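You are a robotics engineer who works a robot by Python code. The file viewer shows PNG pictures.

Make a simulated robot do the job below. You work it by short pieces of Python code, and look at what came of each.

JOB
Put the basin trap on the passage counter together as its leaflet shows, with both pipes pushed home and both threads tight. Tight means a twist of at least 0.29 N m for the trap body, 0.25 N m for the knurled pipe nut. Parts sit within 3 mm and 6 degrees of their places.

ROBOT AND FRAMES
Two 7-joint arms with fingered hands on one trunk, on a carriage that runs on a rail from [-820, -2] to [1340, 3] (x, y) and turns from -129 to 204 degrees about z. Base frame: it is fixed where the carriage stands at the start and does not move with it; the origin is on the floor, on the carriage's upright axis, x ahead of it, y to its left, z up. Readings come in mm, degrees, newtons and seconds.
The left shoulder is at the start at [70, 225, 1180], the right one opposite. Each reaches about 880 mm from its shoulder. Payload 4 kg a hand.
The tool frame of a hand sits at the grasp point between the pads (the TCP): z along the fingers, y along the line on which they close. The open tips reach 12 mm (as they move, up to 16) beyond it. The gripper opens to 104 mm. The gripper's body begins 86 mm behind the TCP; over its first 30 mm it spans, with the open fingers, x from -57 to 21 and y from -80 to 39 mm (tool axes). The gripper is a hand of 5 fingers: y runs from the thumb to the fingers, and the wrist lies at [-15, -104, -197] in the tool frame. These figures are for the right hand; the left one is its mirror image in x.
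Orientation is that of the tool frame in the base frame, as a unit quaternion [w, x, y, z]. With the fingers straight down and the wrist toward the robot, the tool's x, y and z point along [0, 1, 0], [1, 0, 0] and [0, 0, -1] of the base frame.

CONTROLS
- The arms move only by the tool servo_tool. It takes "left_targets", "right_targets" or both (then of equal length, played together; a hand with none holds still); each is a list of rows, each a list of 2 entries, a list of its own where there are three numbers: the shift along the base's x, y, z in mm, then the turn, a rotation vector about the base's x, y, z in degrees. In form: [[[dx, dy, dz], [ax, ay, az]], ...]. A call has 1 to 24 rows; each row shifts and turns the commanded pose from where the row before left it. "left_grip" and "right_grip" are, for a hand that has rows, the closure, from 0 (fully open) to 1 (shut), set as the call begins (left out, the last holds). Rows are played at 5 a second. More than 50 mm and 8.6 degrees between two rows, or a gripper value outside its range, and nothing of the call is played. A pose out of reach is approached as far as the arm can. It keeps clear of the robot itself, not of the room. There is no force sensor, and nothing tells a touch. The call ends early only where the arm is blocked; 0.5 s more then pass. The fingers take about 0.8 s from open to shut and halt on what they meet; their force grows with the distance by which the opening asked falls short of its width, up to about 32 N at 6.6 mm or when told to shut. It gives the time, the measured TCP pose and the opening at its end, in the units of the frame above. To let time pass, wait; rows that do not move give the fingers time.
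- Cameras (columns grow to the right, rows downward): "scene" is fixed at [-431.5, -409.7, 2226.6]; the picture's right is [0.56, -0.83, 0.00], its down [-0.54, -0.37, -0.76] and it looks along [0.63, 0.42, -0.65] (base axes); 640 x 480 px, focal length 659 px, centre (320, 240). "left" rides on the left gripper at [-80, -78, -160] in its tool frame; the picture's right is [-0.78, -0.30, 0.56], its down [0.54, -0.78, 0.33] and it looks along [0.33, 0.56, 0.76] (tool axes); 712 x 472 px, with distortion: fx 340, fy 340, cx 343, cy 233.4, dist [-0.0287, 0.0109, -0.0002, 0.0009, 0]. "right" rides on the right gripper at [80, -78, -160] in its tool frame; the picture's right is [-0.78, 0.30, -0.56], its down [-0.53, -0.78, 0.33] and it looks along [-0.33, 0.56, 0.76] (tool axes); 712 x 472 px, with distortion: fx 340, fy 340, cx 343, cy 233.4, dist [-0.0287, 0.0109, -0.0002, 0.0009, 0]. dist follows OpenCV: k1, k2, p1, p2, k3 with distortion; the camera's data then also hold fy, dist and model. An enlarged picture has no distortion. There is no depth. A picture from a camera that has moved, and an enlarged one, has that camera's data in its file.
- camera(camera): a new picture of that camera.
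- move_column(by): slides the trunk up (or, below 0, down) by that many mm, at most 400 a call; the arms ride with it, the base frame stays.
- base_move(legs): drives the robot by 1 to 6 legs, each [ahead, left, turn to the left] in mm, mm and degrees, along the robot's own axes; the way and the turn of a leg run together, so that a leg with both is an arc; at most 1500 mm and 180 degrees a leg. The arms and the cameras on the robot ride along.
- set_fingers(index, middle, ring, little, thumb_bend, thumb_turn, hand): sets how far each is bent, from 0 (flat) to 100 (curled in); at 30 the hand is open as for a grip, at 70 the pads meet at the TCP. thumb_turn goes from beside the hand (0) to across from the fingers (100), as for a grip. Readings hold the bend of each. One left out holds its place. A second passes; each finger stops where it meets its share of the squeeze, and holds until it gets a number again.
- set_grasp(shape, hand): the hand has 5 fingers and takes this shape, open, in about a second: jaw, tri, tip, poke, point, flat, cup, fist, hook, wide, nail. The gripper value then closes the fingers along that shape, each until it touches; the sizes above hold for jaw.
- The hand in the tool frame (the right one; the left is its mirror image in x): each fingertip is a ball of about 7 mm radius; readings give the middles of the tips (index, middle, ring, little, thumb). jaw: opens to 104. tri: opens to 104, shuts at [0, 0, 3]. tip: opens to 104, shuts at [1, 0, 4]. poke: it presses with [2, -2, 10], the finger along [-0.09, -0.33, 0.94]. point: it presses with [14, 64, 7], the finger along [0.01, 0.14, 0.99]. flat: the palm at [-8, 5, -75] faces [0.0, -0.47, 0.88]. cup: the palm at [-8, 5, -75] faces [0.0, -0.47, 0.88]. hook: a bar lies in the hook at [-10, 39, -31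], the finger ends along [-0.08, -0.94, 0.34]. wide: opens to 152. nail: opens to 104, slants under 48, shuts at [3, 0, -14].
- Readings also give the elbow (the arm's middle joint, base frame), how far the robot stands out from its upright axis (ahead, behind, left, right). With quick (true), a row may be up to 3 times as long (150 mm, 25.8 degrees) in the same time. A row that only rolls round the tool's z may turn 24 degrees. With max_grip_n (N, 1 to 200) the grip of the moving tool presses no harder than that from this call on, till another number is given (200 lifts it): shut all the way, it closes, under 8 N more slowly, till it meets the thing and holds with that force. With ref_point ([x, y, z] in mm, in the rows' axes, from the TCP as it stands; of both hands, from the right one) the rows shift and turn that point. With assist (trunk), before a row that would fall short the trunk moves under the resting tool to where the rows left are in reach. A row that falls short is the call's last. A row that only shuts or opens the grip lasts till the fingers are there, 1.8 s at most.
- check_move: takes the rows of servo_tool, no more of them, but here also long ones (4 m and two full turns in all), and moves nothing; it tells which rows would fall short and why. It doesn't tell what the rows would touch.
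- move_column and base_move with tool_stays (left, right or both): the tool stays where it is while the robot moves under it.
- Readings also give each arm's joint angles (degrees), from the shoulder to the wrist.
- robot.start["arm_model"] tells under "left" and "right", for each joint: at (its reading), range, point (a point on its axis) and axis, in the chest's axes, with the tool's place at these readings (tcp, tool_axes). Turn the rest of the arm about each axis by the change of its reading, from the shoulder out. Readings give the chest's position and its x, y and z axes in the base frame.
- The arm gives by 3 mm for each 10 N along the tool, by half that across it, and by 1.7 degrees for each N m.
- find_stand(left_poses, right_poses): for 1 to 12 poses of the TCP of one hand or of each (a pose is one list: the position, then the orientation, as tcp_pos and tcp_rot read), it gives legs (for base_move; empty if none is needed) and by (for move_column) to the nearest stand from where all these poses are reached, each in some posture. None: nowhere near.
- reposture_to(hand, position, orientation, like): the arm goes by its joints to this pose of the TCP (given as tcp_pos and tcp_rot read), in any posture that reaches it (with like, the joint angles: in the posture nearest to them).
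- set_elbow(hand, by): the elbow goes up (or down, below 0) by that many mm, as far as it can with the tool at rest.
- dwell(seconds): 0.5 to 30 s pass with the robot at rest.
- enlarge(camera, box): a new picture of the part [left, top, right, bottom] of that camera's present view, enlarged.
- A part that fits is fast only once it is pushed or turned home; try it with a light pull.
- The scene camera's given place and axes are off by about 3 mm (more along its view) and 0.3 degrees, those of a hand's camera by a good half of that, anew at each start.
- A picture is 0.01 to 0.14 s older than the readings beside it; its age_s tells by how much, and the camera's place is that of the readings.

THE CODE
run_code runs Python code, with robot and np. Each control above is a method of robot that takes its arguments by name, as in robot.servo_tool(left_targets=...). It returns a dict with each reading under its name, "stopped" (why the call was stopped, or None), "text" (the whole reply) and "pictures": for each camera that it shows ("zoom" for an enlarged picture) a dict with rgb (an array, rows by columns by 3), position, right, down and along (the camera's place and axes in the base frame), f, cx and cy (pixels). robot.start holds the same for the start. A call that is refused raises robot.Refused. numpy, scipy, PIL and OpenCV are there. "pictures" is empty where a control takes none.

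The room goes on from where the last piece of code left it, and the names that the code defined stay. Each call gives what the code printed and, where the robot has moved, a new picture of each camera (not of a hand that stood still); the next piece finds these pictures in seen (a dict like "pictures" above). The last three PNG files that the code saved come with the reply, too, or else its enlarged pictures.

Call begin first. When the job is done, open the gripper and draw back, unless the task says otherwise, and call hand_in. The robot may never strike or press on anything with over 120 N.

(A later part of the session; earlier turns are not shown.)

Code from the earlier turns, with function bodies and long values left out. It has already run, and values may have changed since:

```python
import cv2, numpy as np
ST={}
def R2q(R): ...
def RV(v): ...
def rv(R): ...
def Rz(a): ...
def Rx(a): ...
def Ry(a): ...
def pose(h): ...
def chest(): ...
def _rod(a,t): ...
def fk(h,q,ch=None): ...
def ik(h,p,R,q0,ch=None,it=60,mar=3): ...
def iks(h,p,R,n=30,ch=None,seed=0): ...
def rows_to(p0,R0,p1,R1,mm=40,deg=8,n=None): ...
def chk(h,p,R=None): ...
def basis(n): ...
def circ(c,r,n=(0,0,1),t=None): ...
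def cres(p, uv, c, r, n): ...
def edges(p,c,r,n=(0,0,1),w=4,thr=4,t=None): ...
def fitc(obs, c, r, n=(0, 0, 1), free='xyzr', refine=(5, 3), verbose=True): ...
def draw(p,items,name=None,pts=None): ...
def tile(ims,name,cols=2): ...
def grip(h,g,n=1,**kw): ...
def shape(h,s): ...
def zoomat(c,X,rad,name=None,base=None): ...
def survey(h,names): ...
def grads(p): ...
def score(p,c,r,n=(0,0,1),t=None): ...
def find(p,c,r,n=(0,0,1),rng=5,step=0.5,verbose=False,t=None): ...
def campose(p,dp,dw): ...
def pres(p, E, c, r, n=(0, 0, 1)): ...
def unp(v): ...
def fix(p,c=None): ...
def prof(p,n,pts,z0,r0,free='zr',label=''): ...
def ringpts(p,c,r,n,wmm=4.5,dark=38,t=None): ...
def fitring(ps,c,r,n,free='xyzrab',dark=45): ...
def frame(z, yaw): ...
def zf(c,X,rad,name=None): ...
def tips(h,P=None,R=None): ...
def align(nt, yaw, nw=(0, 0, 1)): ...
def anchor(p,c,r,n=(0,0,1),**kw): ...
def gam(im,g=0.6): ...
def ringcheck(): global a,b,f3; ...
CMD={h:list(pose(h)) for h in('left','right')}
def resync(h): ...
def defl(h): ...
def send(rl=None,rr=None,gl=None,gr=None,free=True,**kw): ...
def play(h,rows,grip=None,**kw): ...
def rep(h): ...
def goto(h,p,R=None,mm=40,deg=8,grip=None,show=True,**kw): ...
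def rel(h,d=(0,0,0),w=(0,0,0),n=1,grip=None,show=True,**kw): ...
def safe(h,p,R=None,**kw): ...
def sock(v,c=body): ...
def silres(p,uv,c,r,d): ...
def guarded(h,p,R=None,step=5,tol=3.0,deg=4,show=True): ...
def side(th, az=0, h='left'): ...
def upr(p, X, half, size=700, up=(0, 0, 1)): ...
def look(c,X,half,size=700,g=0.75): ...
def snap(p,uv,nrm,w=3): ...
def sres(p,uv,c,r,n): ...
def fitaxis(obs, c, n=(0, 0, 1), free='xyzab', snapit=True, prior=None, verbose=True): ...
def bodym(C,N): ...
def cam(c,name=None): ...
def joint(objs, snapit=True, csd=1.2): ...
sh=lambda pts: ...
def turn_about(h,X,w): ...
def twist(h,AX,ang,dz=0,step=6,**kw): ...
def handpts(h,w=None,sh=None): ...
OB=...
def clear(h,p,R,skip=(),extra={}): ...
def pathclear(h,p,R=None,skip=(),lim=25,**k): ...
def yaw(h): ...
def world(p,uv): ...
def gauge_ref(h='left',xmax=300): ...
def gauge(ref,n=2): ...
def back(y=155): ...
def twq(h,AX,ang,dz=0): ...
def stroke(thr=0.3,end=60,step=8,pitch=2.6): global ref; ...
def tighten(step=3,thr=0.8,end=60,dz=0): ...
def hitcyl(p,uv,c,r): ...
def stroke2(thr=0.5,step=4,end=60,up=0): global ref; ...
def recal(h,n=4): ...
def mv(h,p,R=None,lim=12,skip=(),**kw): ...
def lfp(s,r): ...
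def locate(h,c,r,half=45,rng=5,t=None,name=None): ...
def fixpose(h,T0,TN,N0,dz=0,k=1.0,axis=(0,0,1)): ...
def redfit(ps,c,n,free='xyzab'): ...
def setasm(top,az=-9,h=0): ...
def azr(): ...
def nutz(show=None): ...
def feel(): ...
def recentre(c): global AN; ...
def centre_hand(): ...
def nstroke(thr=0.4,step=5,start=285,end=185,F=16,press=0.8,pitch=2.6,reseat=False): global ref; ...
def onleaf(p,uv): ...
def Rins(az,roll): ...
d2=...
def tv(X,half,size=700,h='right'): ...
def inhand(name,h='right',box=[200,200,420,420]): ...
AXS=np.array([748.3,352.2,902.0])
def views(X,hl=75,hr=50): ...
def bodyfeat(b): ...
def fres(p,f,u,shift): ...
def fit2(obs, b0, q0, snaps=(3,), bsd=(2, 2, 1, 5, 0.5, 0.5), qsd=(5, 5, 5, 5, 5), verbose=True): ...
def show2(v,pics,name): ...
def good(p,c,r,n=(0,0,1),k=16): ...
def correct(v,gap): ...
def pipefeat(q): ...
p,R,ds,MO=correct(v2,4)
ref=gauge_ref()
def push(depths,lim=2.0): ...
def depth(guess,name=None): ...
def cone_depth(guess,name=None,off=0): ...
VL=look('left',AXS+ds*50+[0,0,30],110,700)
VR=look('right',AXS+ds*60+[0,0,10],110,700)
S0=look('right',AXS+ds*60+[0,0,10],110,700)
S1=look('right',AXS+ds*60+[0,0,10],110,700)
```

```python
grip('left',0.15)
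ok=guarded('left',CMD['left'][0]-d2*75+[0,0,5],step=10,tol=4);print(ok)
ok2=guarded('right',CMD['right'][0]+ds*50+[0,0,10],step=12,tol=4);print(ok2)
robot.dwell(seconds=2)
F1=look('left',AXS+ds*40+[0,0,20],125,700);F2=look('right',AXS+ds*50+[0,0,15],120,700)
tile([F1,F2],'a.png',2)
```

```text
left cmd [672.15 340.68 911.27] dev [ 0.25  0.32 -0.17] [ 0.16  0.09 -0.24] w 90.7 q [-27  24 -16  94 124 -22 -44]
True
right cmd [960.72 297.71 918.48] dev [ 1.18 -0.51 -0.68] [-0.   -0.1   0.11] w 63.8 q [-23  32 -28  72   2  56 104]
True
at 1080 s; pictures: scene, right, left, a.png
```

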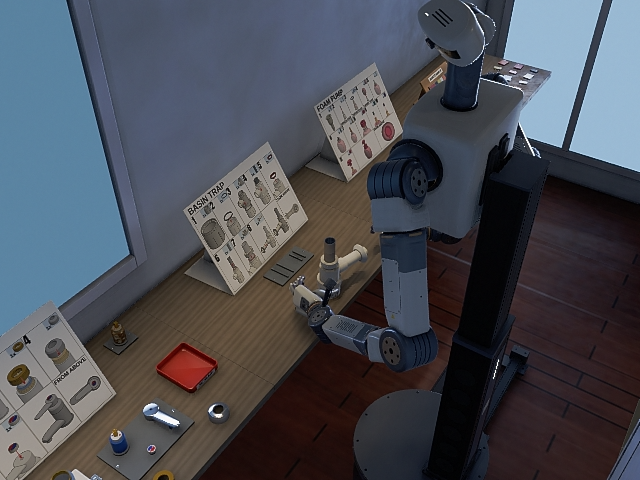

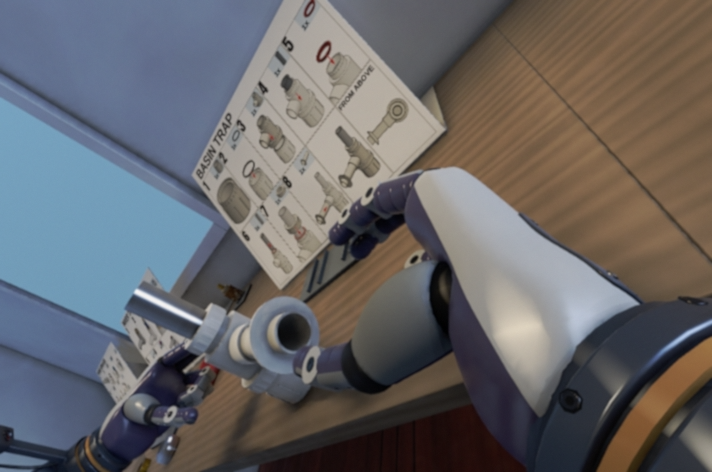

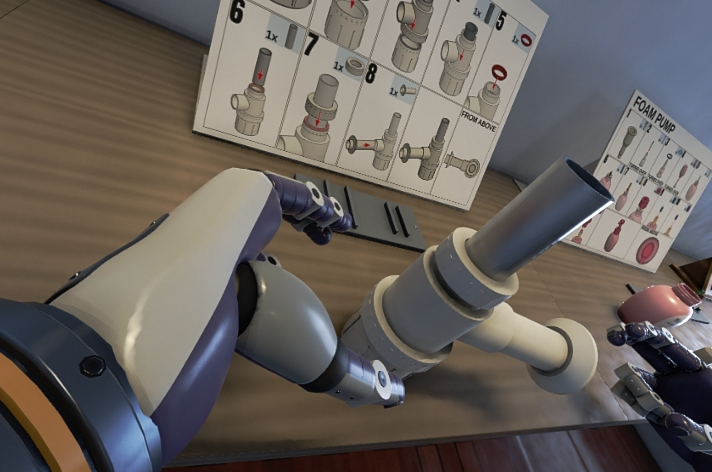

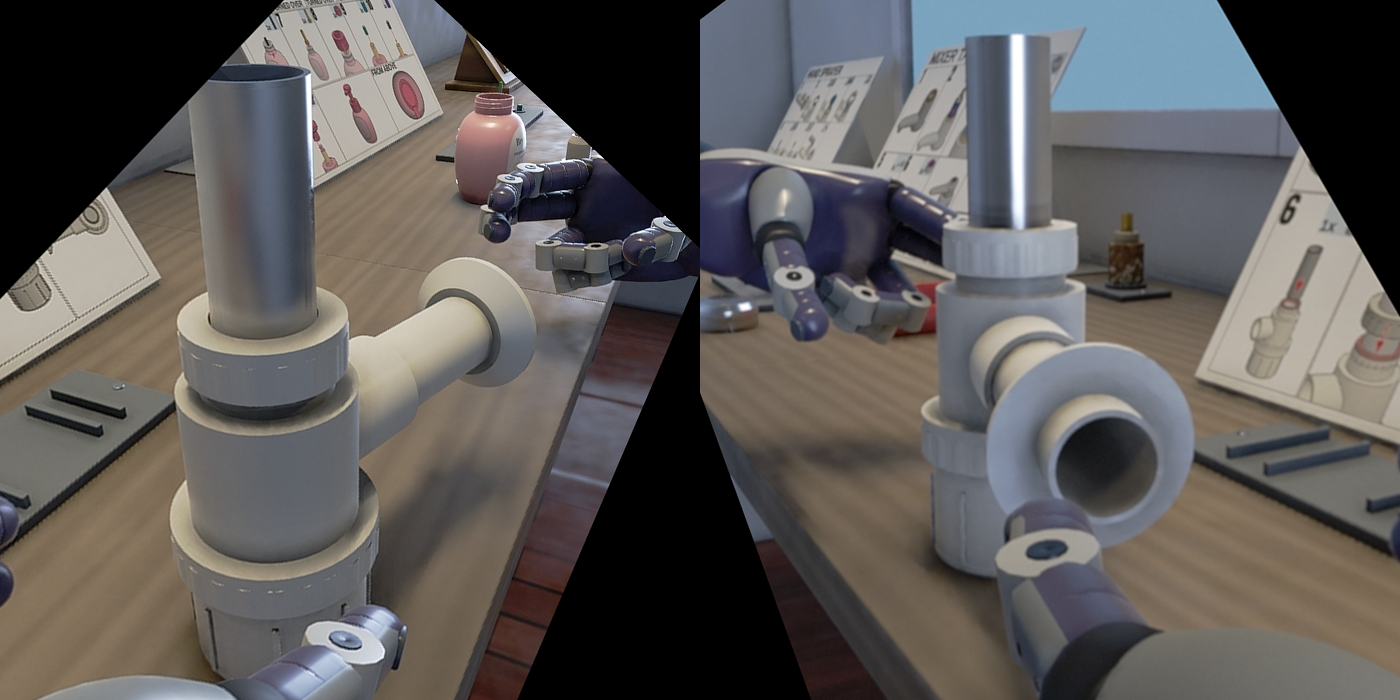

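```python
OB['out1']=(800,340,22,922);OB['out2']=(835,330,20,920);OB['out3']=(868,321,32,934)
mv('left',CMD['left'][0]+[-60,-15,70],mm=25)
mv('right',CMD['right'][0]+[50,0,110],side(25,167,'right'),mm=25)
grip('left',0);grip('right',0)
robot.dwell(seconds=3)
F1=look('left',AXS+ds*40+[0,0,20],125,700);F2=look('right',AXS+ds*50+[0,0,15],120,700)
sc=cam('scene')
tile([F1,F2],'a.png',2)
tile([robot.start['pictures']['scene']['rgb'],sc['rgb']],'b.png',2)
```

```text
clear left {}
left cmd [612.29 325.42 981.29] dev [ 0.81 -1.52  0.11] [ 0.14  0.08 -0.2 ] w 90.7 q [-36  36 -10 108 127 -20 -37]
clear right {}
right cmd [1010.8   297.67 1028.35] dev [ 0.3  -0.17 -0.55] [-0.14 -0.18  0.12] w 63.8 q [-51  54  -6 116   7  17  96]
at 1097 s; pictures: scene, right, left, a.png, b.png
```

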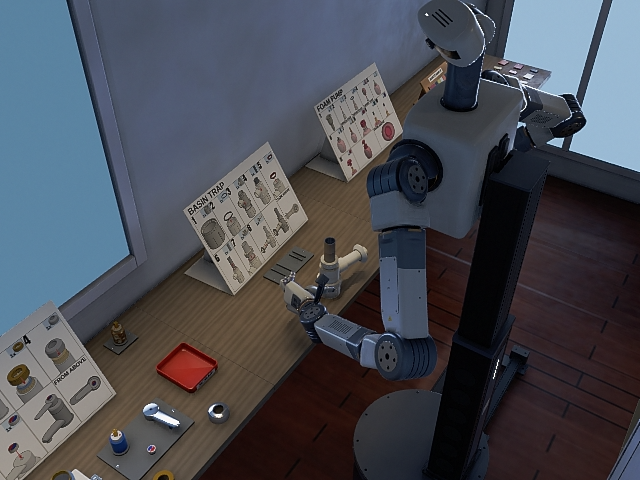

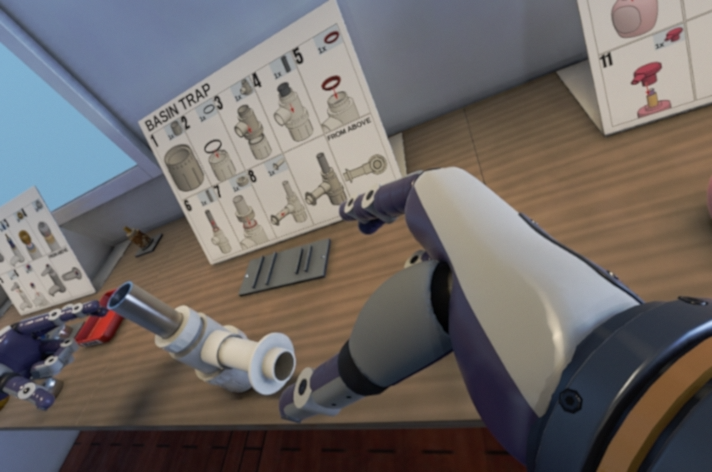

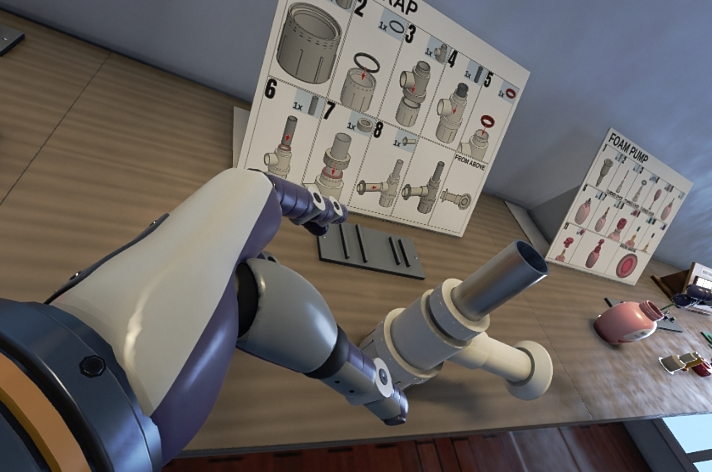

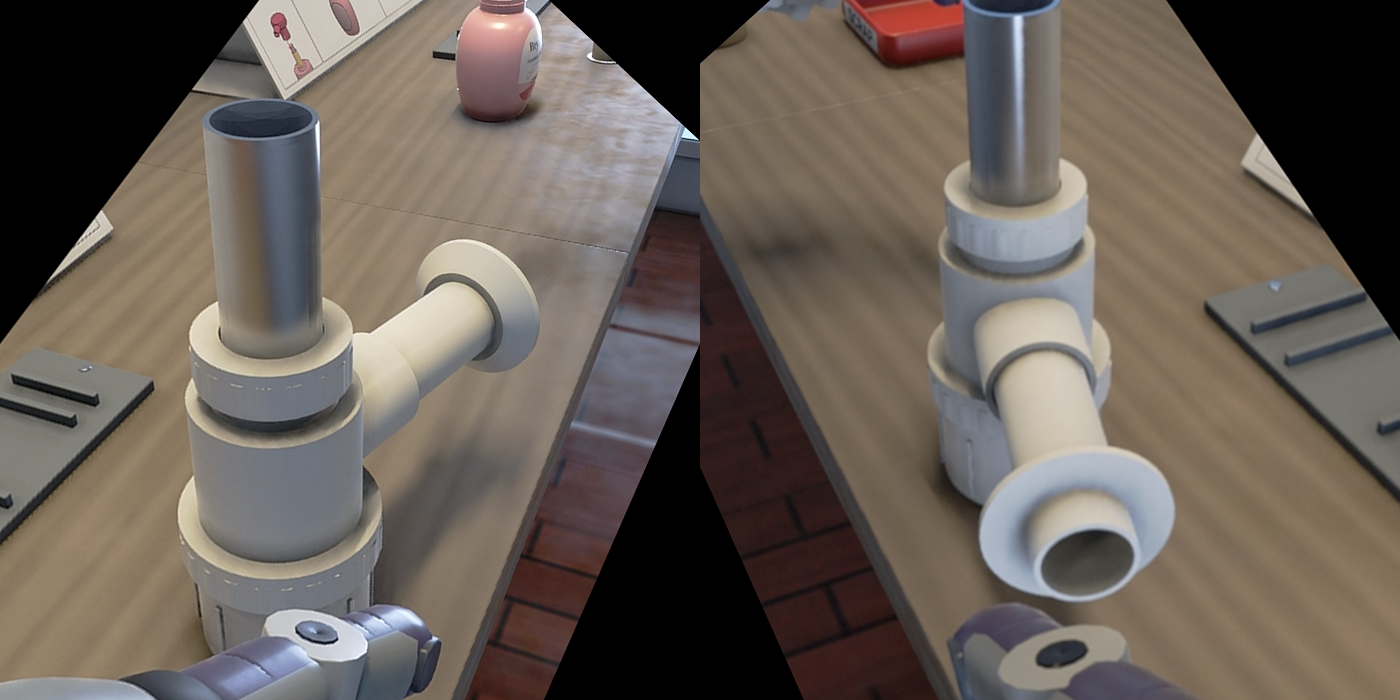

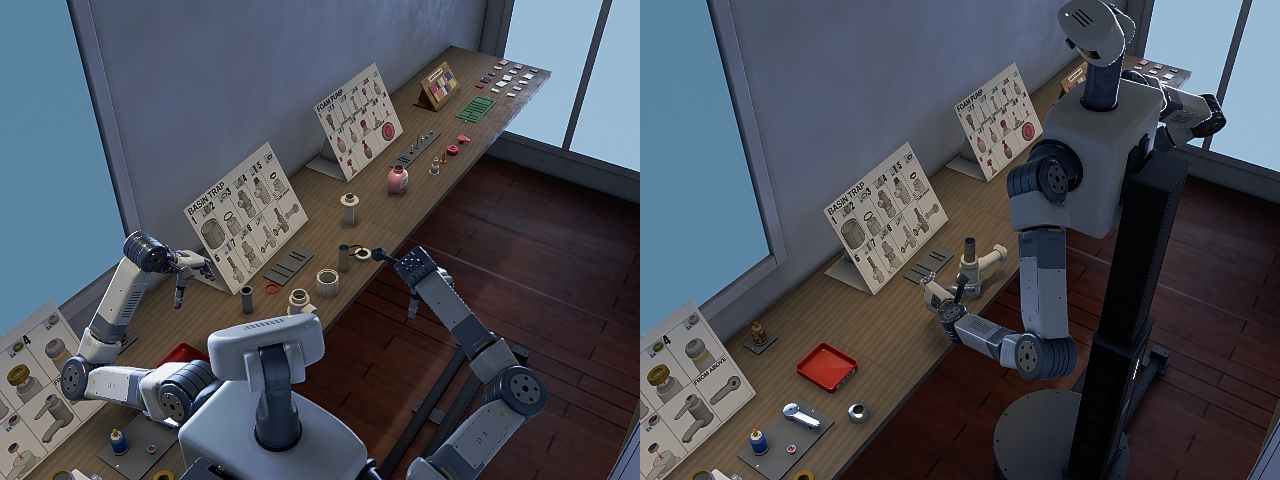

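```python
obs=[(F1,0,'inltop',[(203,122),(230,135),(262,139),(300,133),(320,116),(262,98),(225,104),(300,103)]),
(F1,0,'nut',[(189,335),(215,365),(270,378),(325,366),(353,335)]),
(F1,0,'shoulder',[(185,398),(215,434),(275,447),(335,433),(363,400)]),
(F1,0,'mouth',[(365,333),(390,347),(410,375),(418,405)]),
(F1,0,'flange',[(465,239),(500,252),(528,282),(540,320)]),
(F1,0,'pipes',[(385,322),(420,299),(440,387),(470,364)]),
(F2,1,'endout',sh([(1033,565),(1050,535),(1085,525),(1125,537),(1140,565),(1120,594),(1085,602),(1048,592)])),
(F2,1,'flange',sh([(980,535),(1000,485),(1060,455),(1130,457),(1174,510),(1160,555),(1000,582)])),
(F2,1,'mouth',sh([(987,385),(1005,352),(1040,341),(1075,349),(1096,378)])),
(F2,1,'nut',sh([(945,190),(970,218),(1015,226),(1065,217),(1088,192)])),
(F2,1,'shoulder',sh([(939,250),(965,281),(1017,290),(1070,279),(1095,248)]))]
vf,_=fit2(obs,[748.5,352.3,902,-15.5,0,0],list(np.array([748.5,352.3,902])+Rz(-15.5)@np.array([31.,0,0]))+[-15.5,0],snaps=(4,2))
show2(vf,[(F1,0),(F2,1)],'a.png')
```

```text
body [746.09 350.97 901.68 -15.34   0.72   0.45] pipe [775.35 343.56 902.24 -16.19   0.4 ] shifts [ 0.1  -0.2   0.35  0.7   0.73  0.09]
[('inltop', 1.9), ('nut', 0.7), ('shoulder', 0.4), ('mouth', 1.9), ('flange', 0.3), ('pipes', 0.1), ('endout', 2.5), ('flange', 1.2), ('mouth', 3.2), ('nut', 1.7), ('shoulder', 1.5)]
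gap -24.83 lat 0.60 up 0.86 | daz -0.85 delev 0.98 sd [0.41 0.56 0.55]
at 1097 s; pictures: a.png
```

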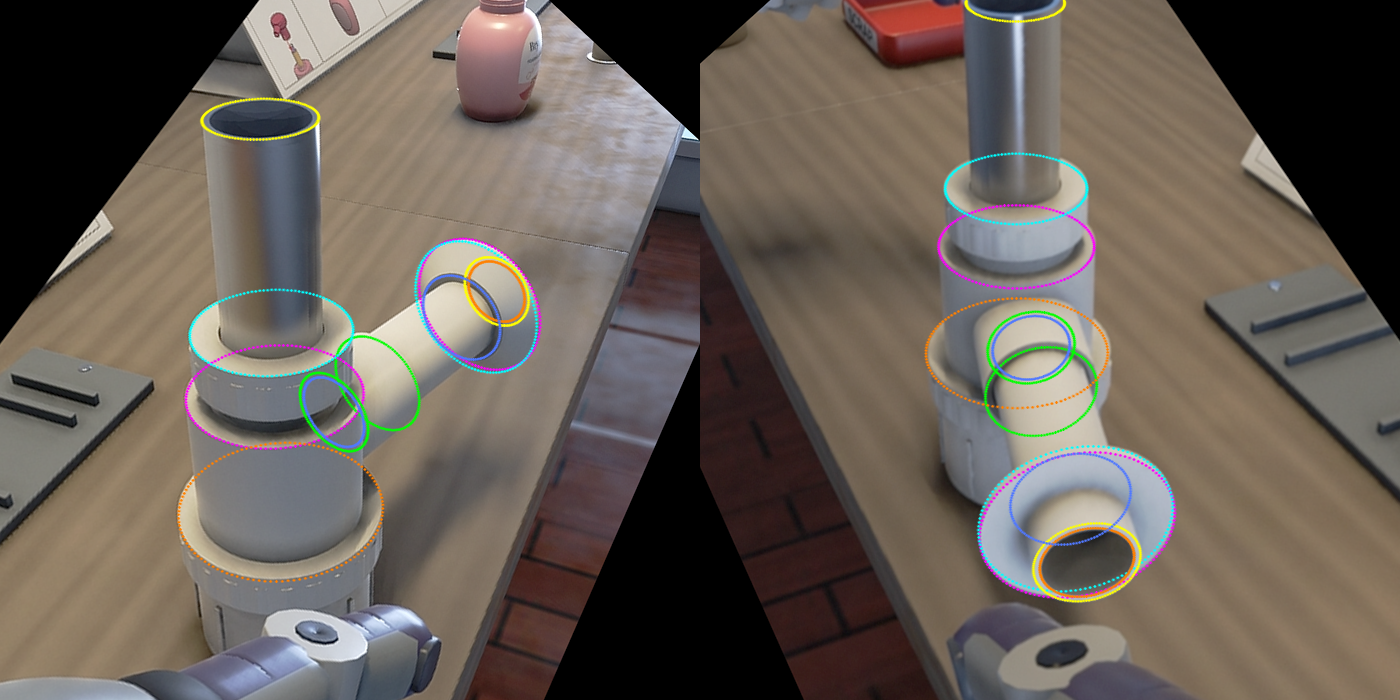

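Request:
hand_in()

```text
Handed in.
```

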